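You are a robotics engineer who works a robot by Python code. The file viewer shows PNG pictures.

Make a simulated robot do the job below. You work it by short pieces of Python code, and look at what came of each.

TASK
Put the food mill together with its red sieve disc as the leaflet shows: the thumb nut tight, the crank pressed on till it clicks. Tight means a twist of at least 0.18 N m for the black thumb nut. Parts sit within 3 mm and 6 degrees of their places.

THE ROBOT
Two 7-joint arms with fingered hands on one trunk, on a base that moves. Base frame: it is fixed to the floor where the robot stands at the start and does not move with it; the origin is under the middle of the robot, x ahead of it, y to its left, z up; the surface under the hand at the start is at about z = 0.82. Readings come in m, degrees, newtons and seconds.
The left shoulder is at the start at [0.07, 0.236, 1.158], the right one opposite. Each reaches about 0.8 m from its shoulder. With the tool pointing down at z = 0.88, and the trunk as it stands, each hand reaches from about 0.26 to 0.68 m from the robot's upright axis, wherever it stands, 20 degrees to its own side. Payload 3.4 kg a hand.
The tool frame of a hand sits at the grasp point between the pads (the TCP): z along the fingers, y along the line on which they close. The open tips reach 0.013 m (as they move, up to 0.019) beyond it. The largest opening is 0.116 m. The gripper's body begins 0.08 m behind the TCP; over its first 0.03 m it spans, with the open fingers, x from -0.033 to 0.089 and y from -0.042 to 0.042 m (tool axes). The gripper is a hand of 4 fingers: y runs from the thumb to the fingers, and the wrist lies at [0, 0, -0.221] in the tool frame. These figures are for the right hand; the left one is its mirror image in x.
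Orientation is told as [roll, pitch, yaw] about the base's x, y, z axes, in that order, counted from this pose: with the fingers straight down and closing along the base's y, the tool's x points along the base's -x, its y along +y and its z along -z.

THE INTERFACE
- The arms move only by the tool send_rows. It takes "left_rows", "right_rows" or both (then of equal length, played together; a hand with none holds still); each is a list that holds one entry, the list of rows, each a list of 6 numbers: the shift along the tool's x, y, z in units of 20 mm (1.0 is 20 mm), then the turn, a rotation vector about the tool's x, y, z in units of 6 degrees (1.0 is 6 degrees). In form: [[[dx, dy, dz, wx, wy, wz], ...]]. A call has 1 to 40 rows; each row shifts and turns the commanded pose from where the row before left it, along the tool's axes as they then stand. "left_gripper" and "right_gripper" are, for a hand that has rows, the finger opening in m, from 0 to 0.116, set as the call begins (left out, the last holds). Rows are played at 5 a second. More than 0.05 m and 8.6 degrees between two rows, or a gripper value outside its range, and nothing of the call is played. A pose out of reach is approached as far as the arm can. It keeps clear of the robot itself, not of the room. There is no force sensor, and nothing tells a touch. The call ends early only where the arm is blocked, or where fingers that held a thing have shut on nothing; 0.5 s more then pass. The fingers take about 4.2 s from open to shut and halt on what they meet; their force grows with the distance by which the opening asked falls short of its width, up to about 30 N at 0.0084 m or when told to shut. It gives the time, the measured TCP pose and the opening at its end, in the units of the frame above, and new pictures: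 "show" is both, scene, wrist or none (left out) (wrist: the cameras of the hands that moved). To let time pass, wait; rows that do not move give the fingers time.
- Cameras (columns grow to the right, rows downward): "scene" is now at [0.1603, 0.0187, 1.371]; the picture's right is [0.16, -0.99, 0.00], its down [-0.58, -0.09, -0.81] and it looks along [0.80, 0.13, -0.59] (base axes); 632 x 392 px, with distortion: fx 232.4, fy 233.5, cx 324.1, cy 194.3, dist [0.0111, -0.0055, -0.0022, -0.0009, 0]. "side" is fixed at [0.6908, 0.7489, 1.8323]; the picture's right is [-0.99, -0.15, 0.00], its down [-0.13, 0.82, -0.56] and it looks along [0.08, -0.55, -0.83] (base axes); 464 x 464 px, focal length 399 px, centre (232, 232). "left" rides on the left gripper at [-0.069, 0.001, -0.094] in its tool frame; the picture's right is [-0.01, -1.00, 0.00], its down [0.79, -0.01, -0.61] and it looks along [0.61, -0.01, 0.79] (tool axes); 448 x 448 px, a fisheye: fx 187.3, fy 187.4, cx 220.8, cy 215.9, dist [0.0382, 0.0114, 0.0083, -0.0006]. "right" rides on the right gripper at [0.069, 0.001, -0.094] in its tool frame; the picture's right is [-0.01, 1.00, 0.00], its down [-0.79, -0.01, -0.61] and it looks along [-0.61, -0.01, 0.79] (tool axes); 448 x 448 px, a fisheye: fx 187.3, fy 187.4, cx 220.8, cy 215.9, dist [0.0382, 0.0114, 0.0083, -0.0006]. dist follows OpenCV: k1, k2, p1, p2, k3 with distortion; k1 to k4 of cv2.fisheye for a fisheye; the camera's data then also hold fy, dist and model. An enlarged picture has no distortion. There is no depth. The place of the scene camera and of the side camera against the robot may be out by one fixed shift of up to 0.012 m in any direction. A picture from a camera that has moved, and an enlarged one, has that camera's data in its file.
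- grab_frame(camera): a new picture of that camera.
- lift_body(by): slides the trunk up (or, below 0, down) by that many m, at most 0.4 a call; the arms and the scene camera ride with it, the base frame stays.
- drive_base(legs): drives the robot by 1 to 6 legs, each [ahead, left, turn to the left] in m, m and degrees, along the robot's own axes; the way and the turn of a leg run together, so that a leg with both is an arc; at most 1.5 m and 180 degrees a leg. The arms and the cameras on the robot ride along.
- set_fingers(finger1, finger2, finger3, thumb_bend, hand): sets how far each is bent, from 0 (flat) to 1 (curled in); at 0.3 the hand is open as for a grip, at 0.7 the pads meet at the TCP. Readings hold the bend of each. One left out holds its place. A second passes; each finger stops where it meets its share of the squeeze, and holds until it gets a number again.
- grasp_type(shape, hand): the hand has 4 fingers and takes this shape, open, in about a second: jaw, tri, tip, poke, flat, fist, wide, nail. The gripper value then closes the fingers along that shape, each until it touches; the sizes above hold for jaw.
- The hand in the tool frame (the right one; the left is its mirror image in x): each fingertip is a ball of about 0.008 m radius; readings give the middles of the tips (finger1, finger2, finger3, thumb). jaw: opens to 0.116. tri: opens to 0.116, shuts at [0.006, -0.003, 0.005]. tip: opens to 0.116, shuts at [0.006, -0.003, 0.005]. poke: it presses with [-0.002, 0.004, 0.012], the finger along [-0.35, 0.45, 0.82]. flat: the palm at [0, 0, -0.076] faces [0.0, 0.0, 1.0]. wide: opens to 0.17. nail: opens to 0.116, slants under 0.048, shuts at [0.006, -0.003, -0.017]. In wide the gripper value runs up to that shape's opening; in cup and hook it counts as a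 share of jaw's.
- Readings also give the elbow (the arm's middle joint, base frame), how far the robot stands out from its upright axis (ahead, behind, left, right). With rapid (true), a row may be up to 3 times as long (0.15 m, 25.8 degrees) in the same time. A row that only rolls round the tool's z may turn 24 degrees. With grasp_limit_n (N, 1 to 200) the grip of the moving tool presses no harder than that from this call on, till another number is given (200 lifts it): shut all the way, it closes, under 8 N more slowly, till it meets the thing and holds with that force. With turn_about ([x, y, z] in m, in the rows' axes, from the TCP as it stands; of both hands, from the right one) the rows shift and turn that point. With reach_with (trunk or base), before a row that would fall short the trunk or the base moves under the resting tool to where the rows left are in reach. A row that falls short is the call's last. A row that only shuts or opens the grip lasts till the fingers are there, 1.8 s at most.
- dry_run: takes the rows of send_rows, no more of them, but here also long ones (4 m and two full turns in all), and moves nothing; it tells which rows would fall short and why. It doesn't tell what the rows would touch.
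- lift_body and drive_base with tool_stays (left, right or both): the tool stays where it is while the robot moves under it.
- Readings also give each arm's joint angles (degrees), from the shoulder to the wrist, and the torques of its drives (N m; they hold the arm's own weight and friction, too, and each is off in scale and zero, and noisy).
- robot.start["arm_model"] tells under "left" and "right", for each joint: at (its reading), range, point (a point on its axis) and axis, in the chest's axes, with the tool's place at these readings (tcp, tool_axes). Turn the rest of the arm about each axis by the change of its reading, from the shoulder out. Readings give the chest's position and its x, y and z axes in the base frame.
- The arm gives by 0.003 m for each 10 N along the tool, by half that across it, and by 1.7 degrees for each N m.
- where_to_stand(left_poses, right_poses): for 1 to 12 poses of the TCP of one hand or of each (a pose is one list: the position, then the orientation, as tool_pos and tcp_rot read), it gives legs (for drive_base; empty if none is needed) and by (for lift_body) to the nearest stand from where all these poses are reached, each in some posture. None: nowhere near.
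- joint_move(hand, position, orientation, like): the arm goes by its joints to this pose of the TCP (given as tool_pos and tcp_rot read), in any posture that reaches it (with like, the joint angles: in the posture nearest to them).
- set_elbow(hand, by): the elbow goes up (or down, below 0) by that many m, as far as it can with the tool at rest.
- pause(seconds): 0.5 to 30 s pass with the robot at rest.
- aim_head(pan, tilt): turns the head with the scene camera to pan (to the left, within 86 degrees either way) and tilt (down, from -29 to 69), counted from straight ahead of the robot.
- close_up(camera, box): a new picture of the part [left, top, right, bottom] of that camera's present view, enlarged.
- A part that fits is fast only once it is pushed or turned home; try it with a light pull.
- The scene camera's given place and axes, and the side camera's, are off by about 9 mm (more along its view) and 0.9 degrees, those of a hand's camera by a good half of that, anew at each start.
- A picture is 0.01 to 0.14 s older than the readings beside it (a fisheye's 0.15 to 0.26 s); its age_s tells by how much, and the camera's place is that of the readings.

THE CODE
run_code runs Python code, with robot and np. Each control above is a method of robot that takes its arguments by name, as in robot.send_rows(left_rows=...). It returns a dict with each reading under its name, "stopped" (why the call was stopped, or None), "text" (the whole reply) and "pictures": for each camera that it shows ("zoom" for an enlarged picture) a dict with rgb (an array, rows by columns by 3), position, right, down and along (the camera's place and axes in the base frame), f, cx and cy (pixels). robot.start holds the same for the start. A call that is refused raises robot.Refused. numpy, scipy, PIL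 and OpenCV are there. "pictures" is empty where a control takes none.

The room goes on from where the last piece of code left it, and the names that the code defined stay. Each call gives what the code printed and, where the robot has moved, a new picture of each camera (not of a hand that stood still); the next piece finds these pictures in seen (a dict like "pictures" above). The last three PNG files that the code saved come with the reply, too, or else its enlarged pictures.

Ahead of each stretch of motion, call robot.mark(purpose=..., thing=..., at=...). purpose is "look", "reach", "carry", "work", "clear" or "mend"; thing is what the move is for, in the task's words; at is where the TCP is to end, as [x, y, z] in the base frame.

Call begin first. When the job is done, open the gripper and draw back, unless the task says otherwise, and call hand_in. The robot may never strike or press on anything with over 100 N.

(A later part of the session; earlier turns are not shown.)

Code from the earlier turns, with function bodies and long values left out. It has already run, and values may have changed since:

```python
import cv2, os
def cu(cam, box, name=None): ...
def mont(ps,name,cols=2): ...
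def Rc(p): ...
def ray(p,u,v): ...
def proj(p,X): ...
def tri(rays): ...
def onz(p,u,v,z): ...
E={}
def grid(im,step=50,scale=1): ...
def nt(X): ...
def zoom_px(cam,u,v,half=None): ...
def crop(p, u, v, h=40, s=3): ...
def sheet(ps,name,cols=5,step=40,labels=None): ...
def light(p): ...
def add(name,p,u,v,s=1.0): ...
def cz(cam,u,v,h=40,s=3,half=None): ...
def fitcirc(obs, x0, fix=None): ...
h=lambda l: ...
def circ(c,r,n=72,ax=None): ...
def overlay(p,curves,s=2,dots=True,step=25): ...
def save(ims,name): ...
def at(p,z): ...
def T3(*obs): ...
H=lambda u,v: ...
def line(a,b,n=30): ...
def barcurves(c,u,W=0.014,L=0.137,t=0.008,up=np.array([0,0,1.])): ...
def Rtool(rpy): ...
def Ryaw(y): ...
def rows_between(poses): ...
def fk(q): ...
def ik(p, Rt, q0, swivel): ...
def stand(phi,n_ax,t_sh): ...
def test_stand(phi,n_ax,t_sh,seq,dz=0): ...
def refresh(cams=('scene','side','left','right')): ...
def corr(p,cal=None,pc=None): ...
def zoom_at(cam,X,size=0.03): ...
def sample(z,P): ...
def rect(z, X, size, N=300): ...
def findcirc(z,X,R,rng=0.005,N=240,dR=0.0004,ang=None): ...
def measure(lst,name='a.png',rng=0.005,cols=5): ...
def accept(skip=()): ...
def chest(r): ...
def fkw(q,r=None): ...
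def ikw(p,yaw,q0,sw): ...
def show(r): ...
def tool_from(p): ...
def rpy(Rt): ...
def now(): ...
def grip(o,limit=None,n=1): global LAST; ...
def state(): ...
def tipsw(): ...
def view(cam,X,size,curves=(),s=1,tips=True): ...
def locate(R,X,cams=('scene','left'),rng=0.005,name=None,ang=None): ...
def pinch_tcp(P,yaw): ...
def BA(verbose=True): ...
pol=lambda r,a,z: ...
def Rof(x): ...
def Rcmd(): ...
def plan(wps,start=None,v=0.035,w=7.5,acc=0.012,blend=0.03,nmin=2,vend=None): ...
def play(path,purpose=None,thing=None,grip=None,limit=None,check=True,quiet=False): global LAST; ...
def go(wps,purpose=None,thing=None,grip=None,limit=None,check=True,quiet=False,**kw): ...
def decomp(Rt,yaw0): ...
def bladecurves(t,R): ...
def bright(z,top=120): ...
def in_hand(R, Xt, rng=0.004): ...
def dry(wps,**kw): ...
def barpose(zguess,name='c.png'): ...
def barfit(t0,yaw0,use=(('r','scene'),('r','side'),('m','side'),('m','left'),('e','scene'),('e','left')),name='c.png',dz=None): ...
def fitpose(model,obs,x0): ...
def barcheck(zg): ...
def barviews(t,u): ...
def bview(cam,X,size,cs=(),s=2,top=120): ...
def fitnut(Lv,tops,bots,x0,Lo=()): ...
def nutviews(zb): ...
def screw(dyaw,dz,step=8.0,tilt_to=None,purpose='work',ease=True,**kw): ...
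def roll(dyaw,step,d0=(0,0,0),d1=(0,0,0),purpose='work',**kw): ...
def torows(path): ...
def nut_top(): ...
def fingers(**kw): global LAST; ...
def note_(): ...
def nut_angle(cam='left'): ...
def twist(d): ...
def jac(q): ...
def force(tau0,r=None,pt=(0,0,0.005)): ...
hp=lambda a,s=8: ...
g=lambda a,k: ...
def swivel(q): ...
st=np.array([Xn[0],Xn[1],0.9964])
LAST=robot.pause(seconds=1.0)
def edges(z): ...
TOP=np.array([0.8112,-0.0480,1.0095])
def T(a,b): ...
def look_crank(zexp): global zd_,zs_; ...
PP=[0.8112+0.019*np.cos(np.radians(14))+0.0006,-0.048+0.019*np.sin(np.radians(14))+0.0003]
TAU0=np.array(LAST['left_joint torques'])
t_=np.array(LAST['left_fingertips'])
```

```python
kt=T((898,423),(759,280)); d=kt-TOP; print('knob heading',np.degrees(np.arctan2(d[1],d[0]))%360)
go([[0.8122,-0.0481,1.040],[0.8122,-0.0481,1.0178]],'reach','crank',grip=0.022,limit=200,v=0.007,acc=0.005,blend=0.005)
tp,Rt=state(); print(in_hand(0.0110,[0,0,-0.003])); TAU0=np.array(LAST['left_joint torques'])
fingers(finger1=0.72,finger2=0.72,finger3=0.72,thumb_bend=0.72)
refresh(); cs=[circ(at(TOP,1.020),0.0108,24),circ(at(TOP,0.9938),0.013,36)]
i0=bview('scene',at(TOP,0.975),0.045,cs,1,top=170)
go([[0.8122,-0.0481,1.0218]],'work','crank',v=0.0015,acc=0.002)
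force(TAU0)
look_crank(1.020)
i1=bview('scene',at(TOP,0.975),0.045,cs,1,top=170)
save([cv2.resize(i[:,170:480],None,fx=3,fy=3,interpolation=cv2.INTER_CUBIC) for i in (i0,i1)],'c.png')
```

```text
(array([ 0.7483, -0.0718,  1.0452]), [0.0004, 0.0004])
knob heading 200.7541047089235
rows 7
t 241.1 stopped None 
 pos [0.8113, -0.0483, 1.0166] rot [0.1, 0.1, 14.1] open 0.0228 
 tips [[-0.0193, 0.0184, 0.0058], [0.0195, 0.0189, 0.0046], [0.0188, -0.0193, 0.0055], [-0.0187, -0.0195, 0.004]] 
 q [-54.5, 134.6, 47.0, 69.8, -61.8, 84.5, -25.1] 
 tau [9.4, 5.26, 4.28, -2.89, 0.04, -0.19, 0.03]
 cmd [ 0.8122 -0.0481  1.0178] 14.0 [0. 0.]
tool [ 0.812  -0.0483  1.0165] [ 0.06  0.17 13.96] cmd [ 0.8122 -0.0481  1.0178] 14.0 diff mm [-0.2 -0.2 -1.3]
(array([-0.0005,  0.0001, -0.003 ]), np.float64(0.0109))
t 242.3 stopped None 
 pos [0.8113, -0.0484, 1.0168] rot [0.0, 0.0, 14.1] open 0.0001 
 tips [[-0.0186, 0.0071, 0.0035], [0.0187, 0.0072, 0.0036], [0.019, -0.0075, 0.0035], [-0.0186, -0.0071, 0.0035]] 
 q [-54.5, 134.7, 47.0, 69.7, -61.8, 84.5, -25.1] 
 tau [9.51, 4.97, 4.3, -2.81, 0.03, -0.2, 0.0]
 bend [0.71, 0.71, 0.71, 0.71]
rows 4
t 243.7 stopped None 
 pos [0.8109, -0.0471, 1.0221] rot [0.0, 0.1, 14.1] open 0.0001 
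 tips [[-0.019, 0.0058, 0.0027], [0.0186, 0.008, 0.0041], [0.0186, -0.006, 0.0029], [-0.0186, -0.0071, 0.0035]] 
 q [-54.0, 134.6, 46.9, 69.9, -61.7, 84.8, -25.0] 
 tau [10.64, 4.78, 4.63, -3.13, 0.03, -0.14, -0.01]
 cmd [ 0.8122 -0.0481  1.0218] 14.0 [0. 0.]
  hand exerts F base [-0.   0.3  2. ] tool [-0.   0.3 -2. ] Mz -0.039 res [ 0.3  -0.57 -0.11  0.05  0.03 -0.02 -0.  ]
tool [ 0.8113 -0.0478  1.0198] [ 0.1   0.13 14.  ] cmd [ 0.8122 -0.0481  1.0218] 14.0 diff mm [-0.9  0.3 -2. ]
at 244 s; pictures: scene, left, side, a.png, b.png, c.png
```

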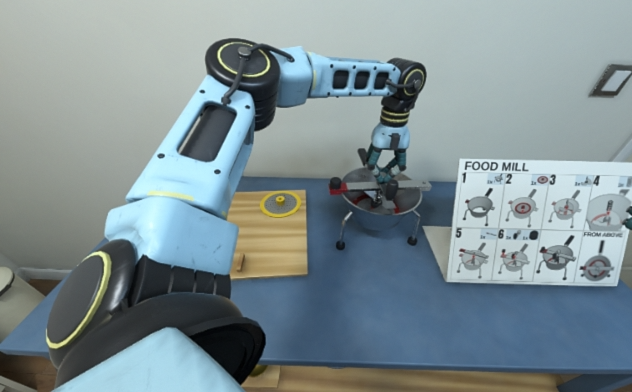

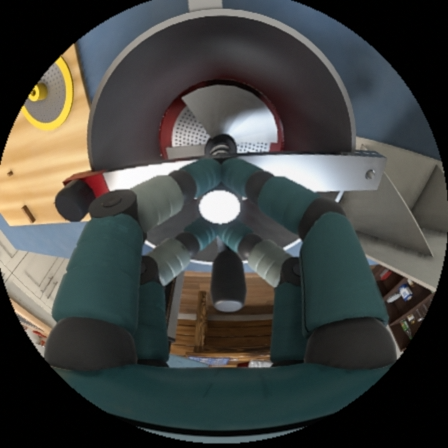

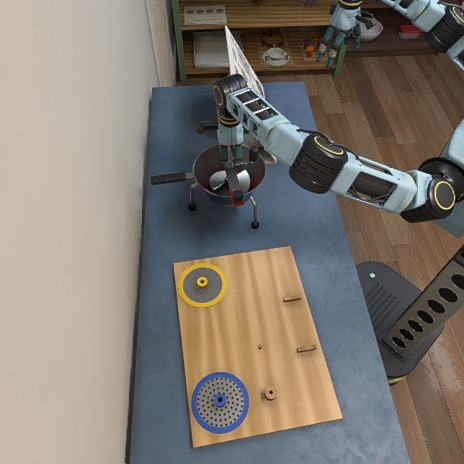

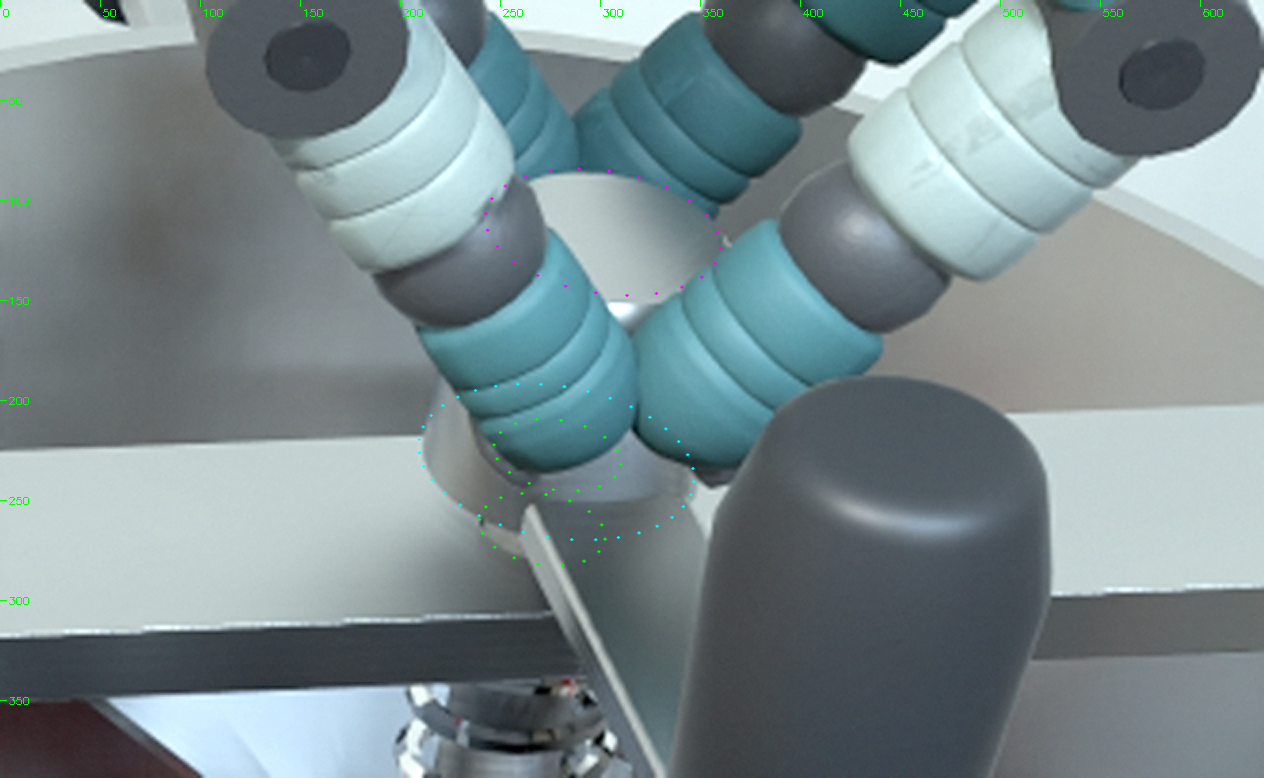

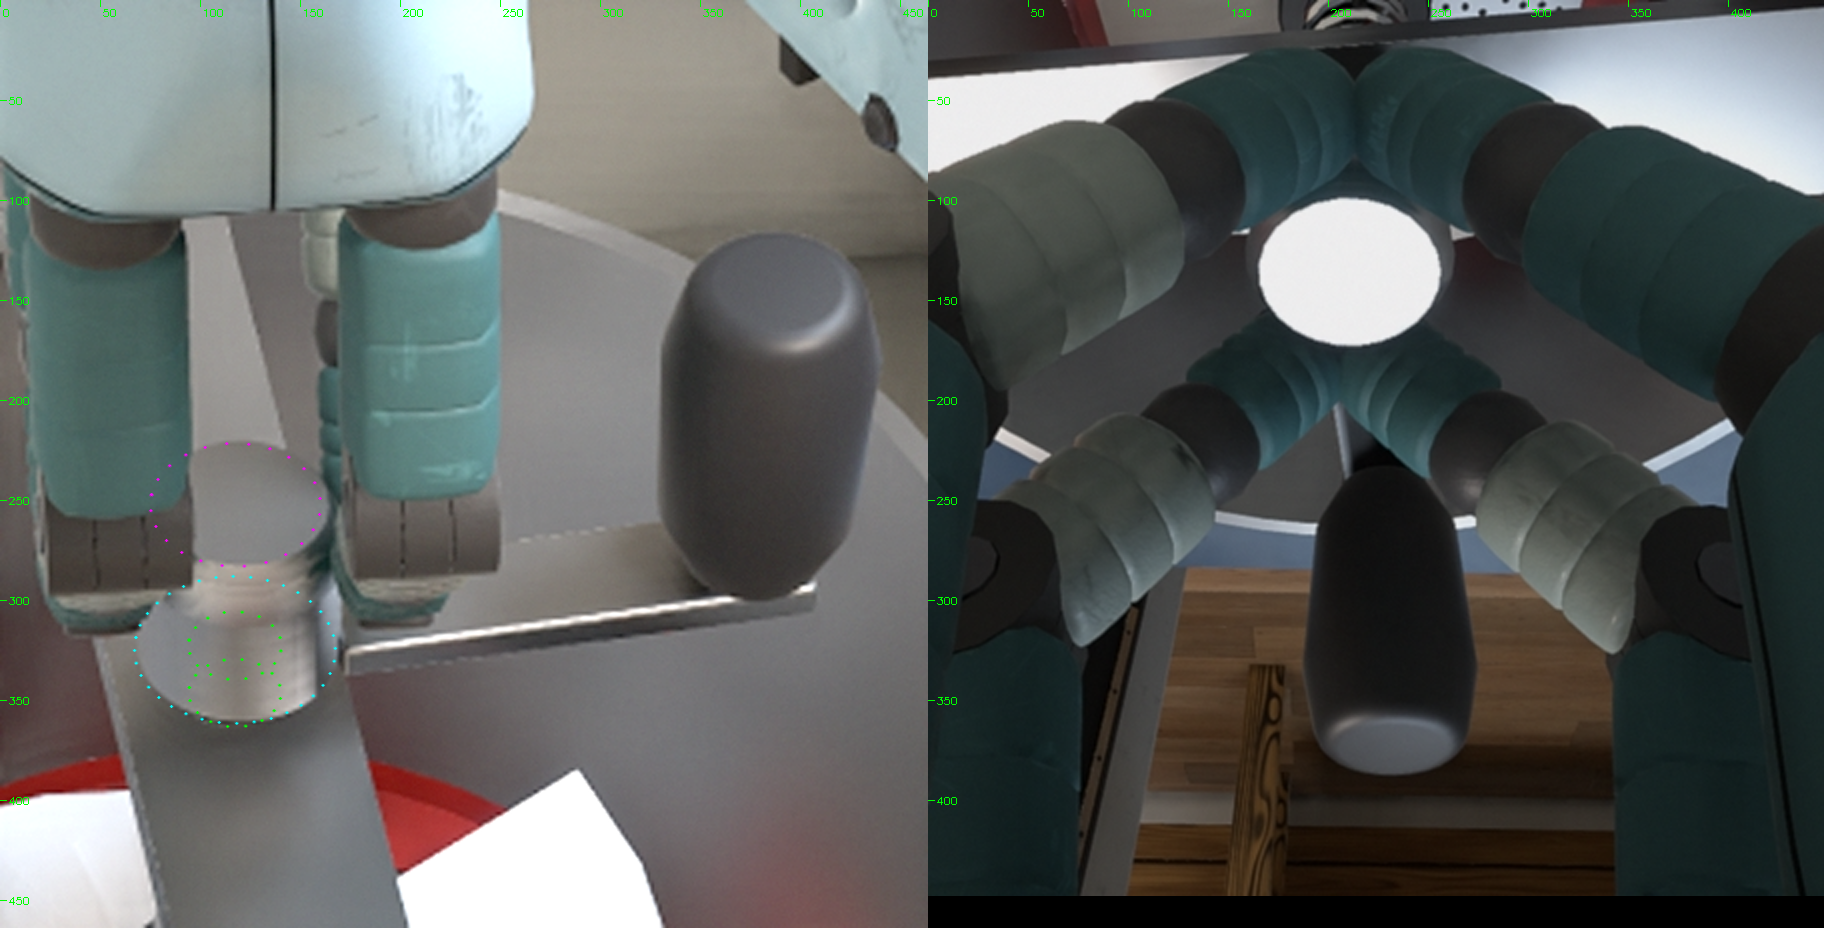

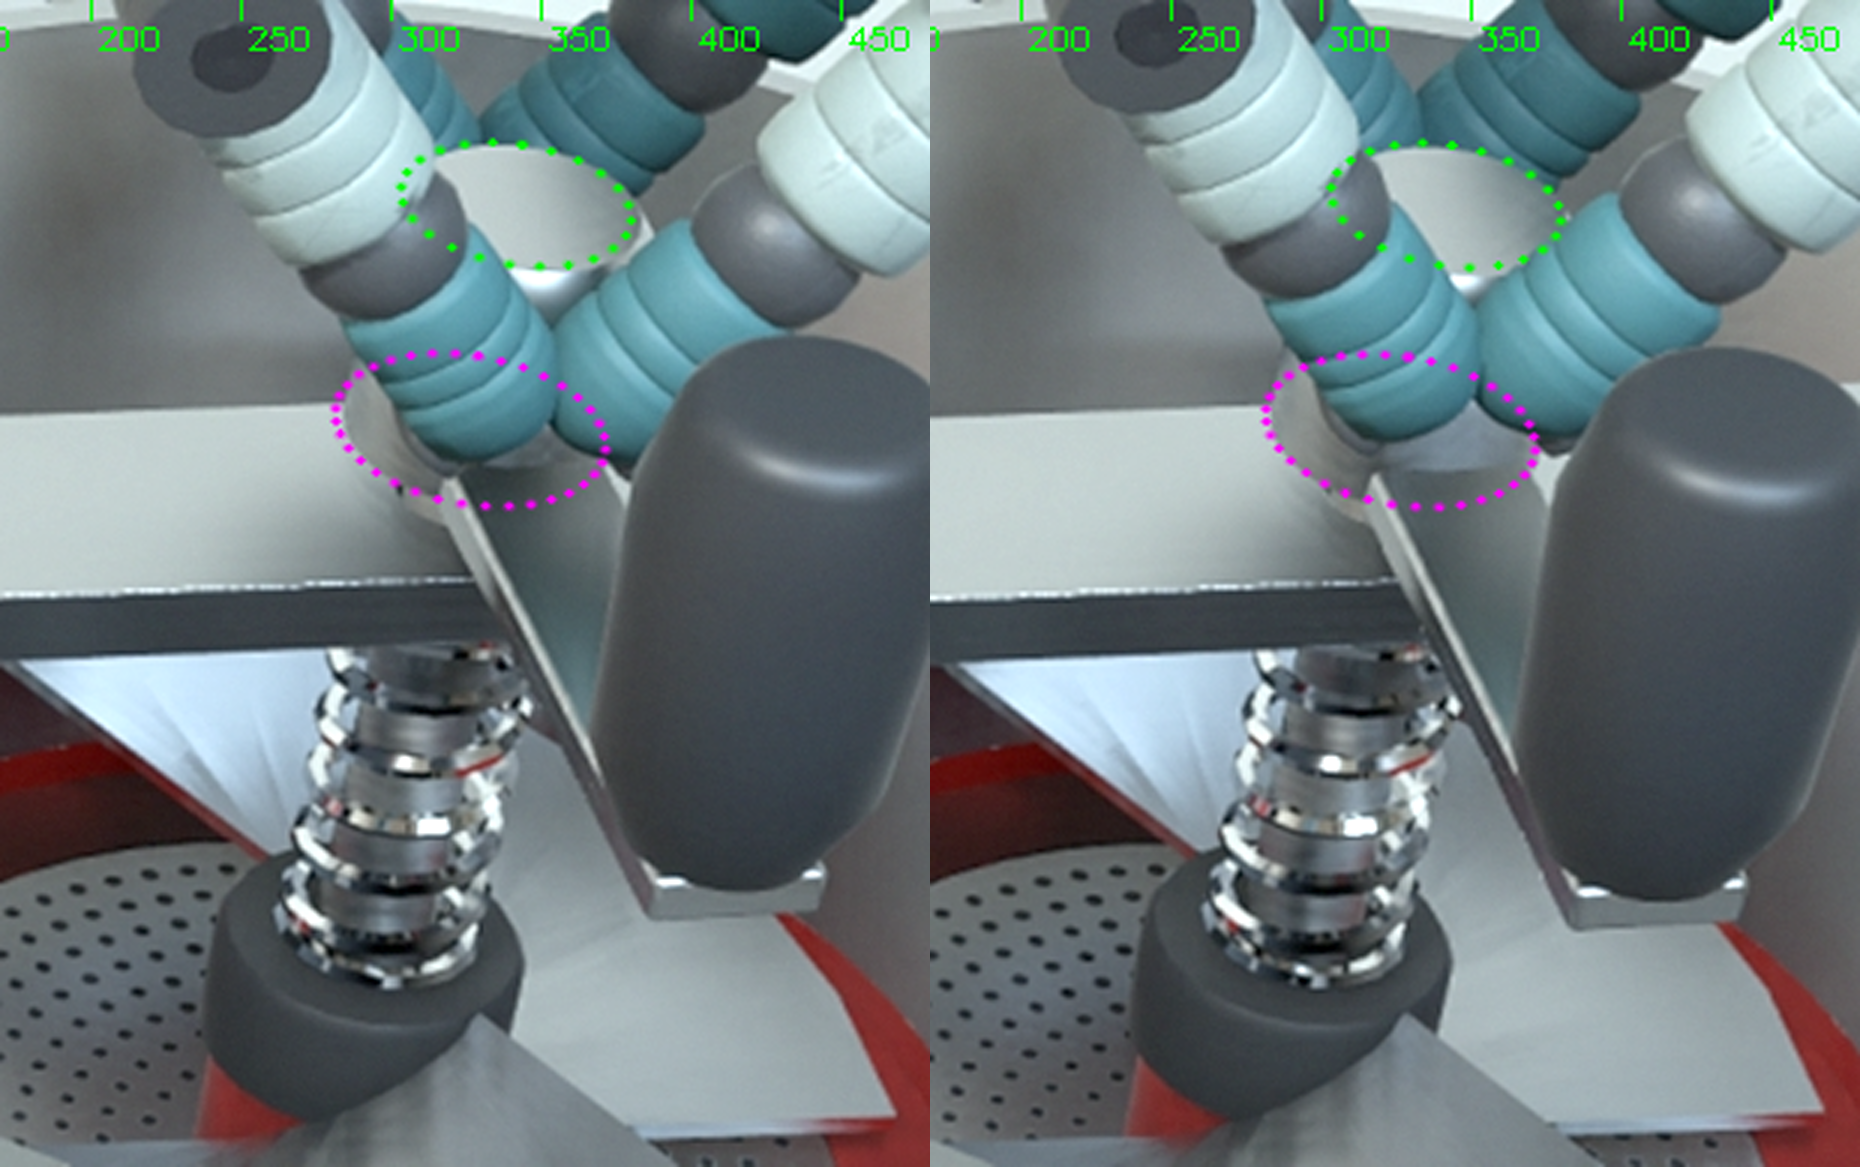

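```python
W=[[0.8122,-0.0481,1.085],[0.75,0.10,1.12,14]]
print(dry(W))
robot.mark(purpose='clear',thing='crank',at=[0.75,0.10,1.12])
fingers(finger1=0.58,finger2=0.58,finger3=0.58,thumb_bend=0.58)
go(W,'clear','crank',grip=0.116,limit=200,blend=0.02)
state()
save([view('scene',at(TOP,0.95),0.10,(),2,tips=False)],'a.png')
save([view('side',at(TOP,0.96),0.13,(),2,tips=False),view('left',at(TOP,0.96),0.12,(),2,tips=False)],'b.png')
save([bview('scene',at(st,0.988),0.022,(),1,top=170),bview('scene',[0.85,-0.161,0.983],0.022,(),1,top=170),bview('scene',at(TOP,0.93),0.03,(),1,top=170)],'c.png')
```

```text
(10, 'every row is in reach')
t 244.6 stopped None 
 pos [0.8109, -0.0471, 1.0225] rot [0.1, 0.1, 14.1] open 0.038 
 tips [[-0.019, 0.026, 0.0037], [0.0187, 0.0257, 0.0044], [0.0193, -0.0264, 0.0055], [-0.0192, -0.0267, 0.0051]] 
 q [-54.1, 134.6, 47.0, 69.8, -61.7, 84.9, -25.1] 
 tau [10.02, 4.66, 4.3, -2.6, 0.02, -0.15, 0.02]
 bend [0.58, 0.57, 0.58, 0.57]
rows 10
t 247.1 stopped None 
 pos [0.7496, 0.0998, 1.1205] rot [0.0, 0.0, 14.1] open 0.1156 
 tips [[-0.0185, 0.0657, 0.0049], [0.0195, 0.0656, 0.0038], [0.0199, -0.0663, 0.0052], [-0.0193, -0.0658, 0.0038]] 
 q [-22.5, 107.9, 42.9, 91.0, -72.3, 108.3, -25.0] 
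 tau [6.13, 11.93, 4.71, -1.94, 0.05, -0.13, -0.02]
 cmd [0.75 0.1  1.12] 14.0 [0. 0.]
tool [0.7502 0.0984 1.1185] [ 0.14  0.13 13.99] cmd [0.75 0.1  1.12] 14.0 diff mm [ 0.2 -1.6 -1.5]
at 247 s; pictures: scene, left, side, a.png, b.png, c.png
```

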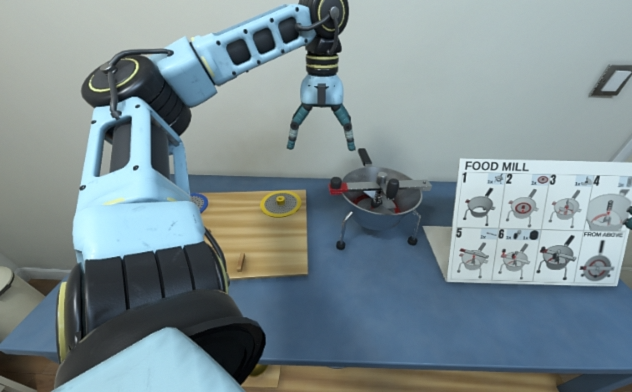

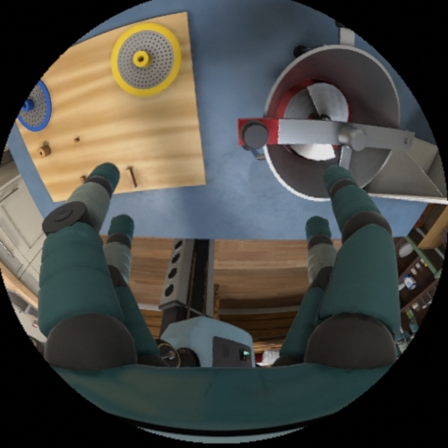

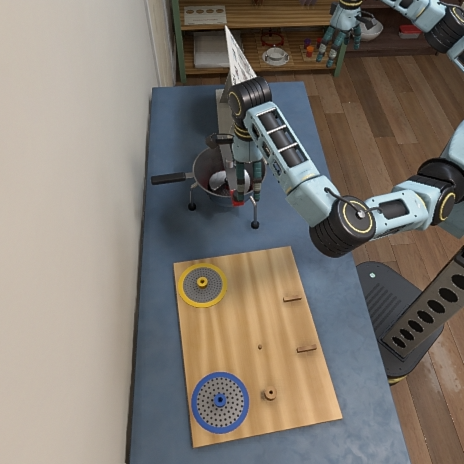

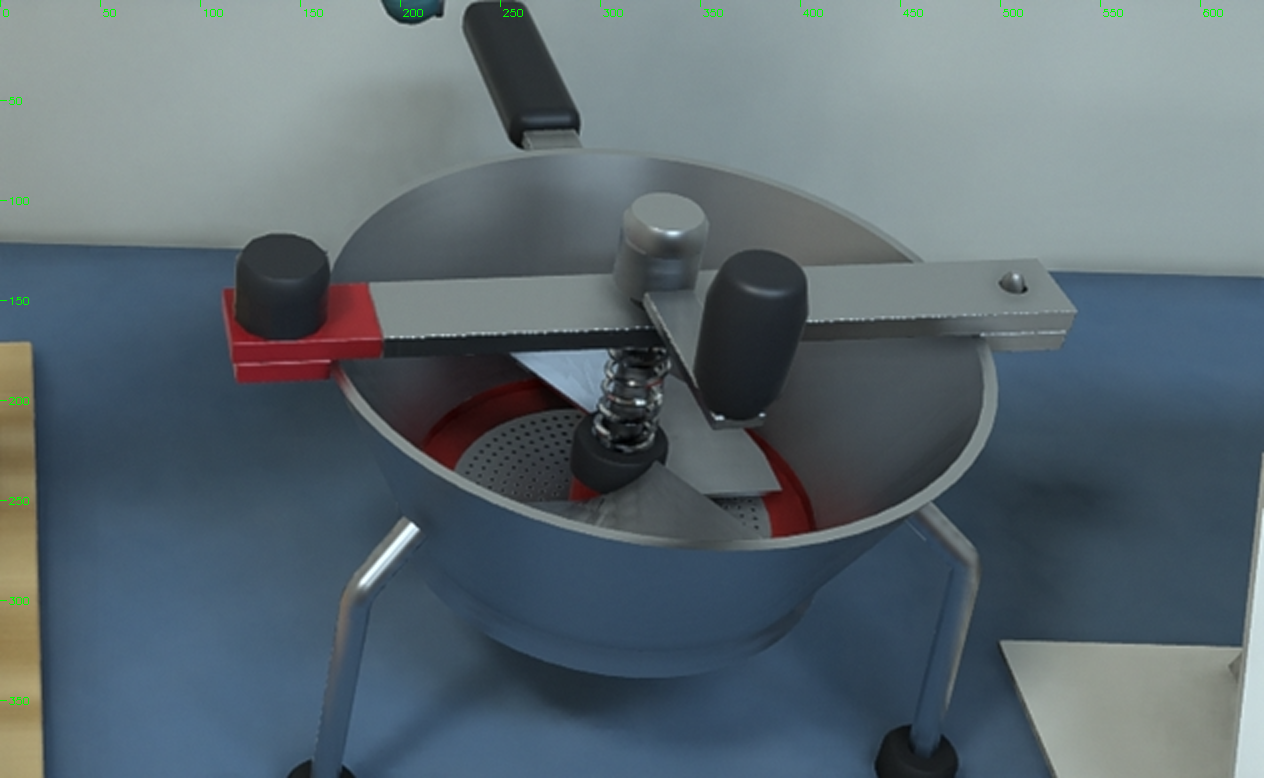

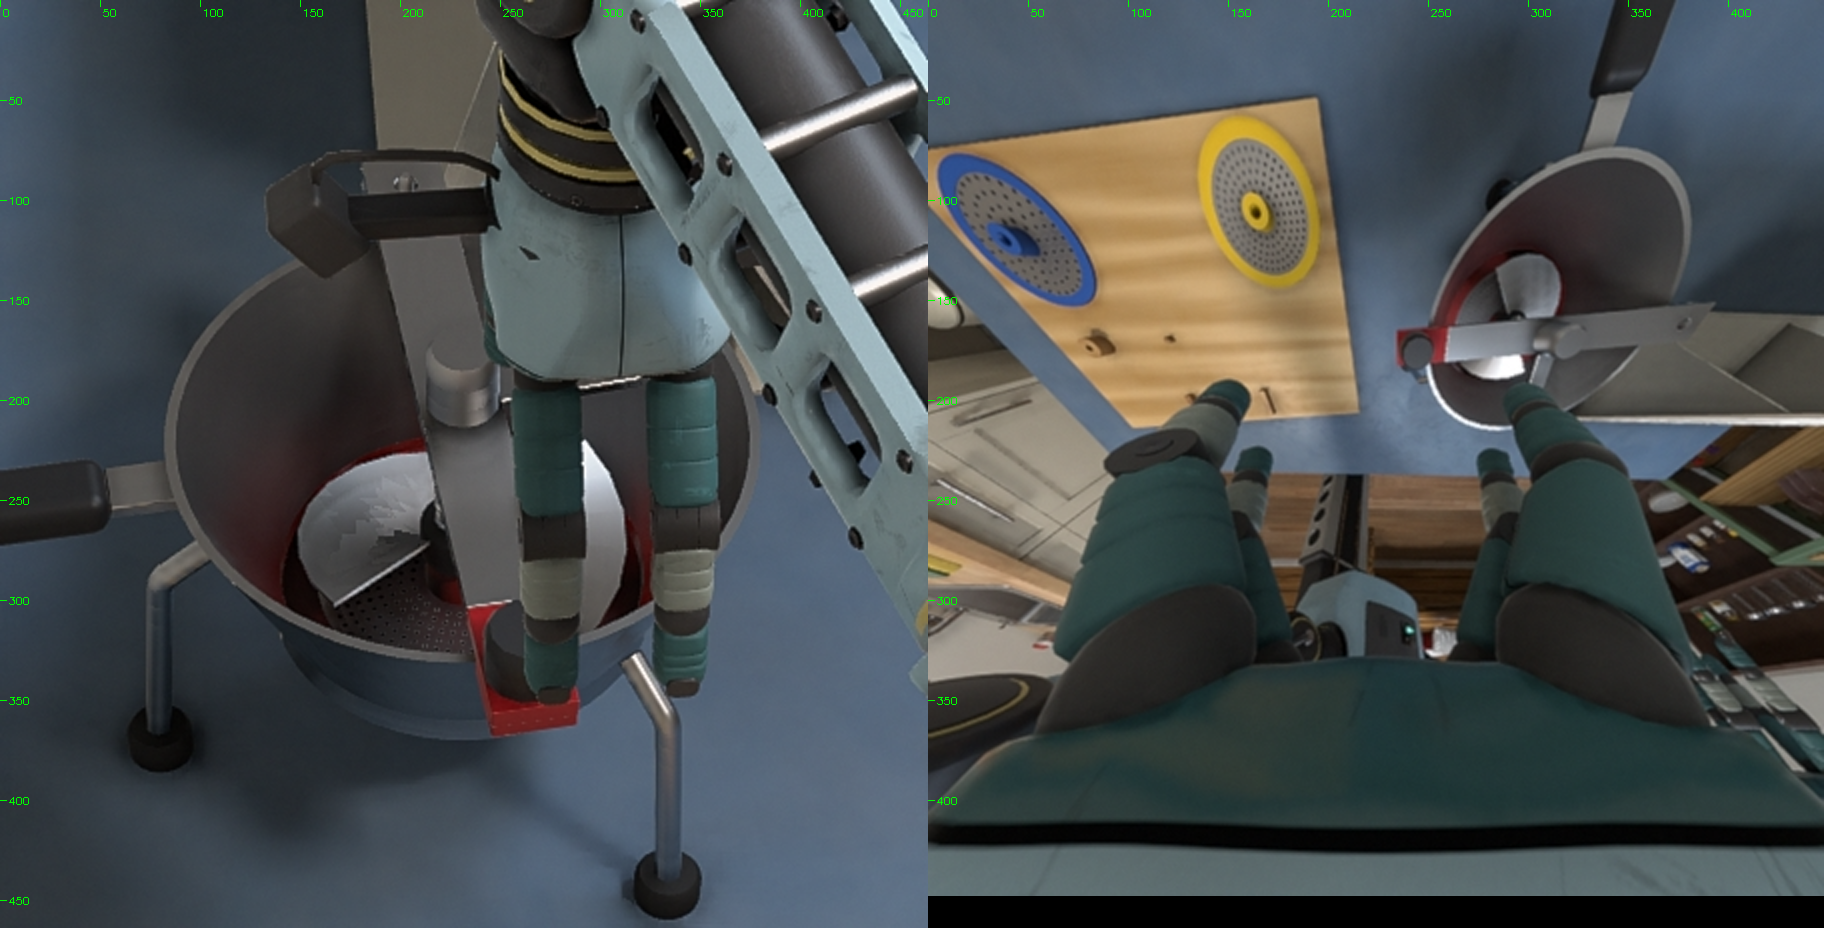

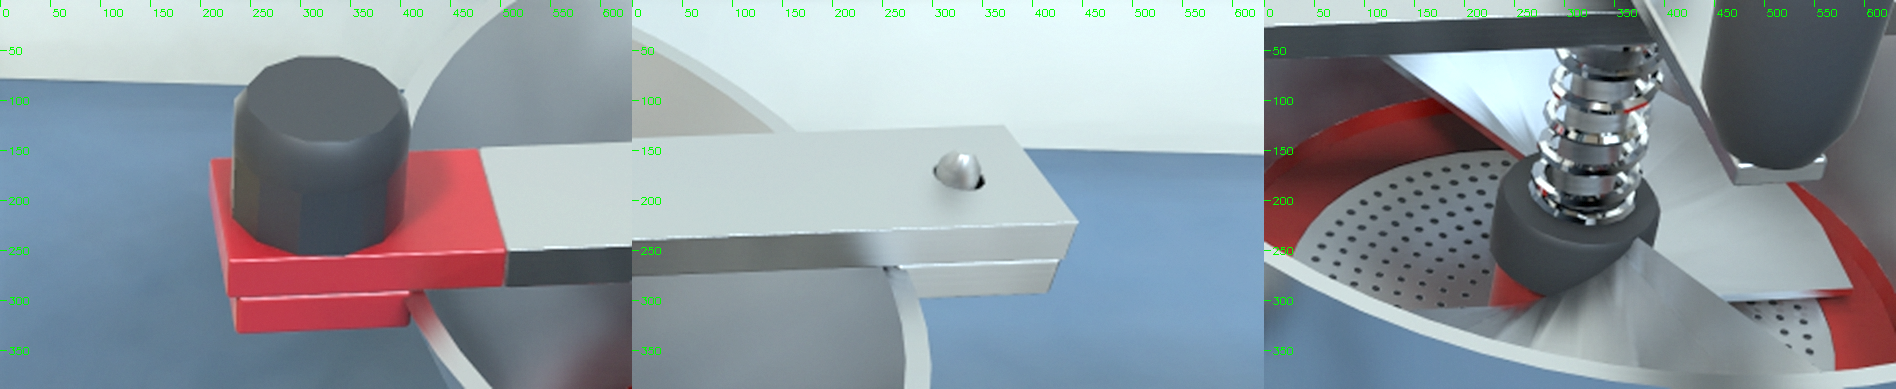

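```python
z=zoom_at('scene',at(TOP,0.95),0.10)
def P_(uv,h): return onz(corr(z),H(*uv),h)
try:
    hb=P_((664,212),1.020); kn=P_((760,268),1.0452); nt=P_((283,257),1.0081); pn=P_((1014,273),0.9907)
    ang=lambda d: np.degrees(np.arctan2(d[1],d[0]))%360
    print(hb,kn,nt,pn); print('bar',ang(nt-pn),'crank',ang(kn-hb),'diff',ang(kn-hb)-ang(nt-pn),'hub off the middle mm',((nt+pn)/2-hb)[:2]*1000,'mill shift',(hb-E['top'])[:2])
except Exception as e: print(e)
z1=cu('scene',[445,155,630,290]); save([cv2.resize(z1['rgb'],None,fx=2.5,fy=2.5,interpolation=cv2.INTER_CUBIC)],'a.png')
```

```text
onz() missing 1 required positional argument: 'z'
at 247 s; pictures: a.png
```

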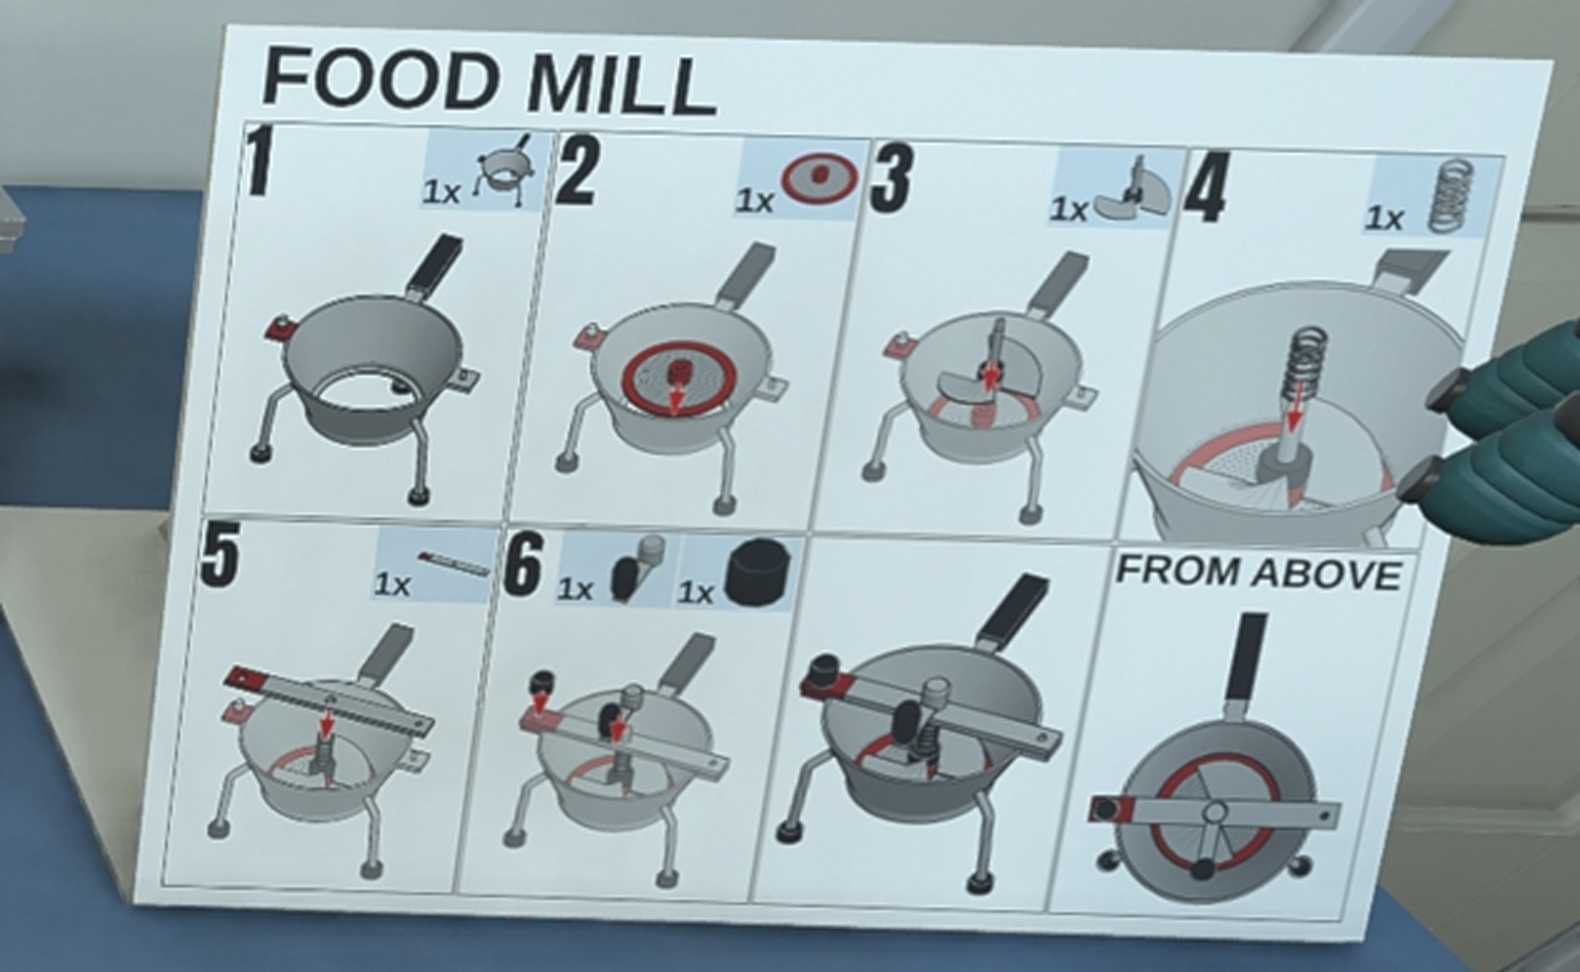

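```python
def P_(uv,h): return onz(corr(z),*H(*uv),h)
hb=P_((664,212),1.020); kn=P_((760,268),1.0452); nt=P_((283,257),1.0081); pn=P_((1014,273),0.9907)
ang=lambda d: np.degrees(np.arctan2(d[1],d[0]))%360
print(hb,kn,nt,pn); print('bar',ang(nt-pn),'crank',ang(kn-hb),'diff',ang(kn-hb)-ang(nt-pn),'hub off the middle mm',((nt+pn)/2-hb)[:2]*1000,'mill shift',(hb-E['top'])[:2])
```

```text
[ 0.8109 -0.0467  1.02  ] [ 0.7486 -0.072   1.0452] [0.7716 0.065  1.0081] [ 0.8528 -0.1613  0.9907]
bar 109.74764437549348 crank 202.08786800337373 diff 92.34022362788025 hub off the middle mm [ 1.3373 -1.4564] mill shift [-0.0121  0.0147]
at 247 s; pictures: none, as the robot has not moved
```

Request:
hand_in()

```text
Handed in.
```

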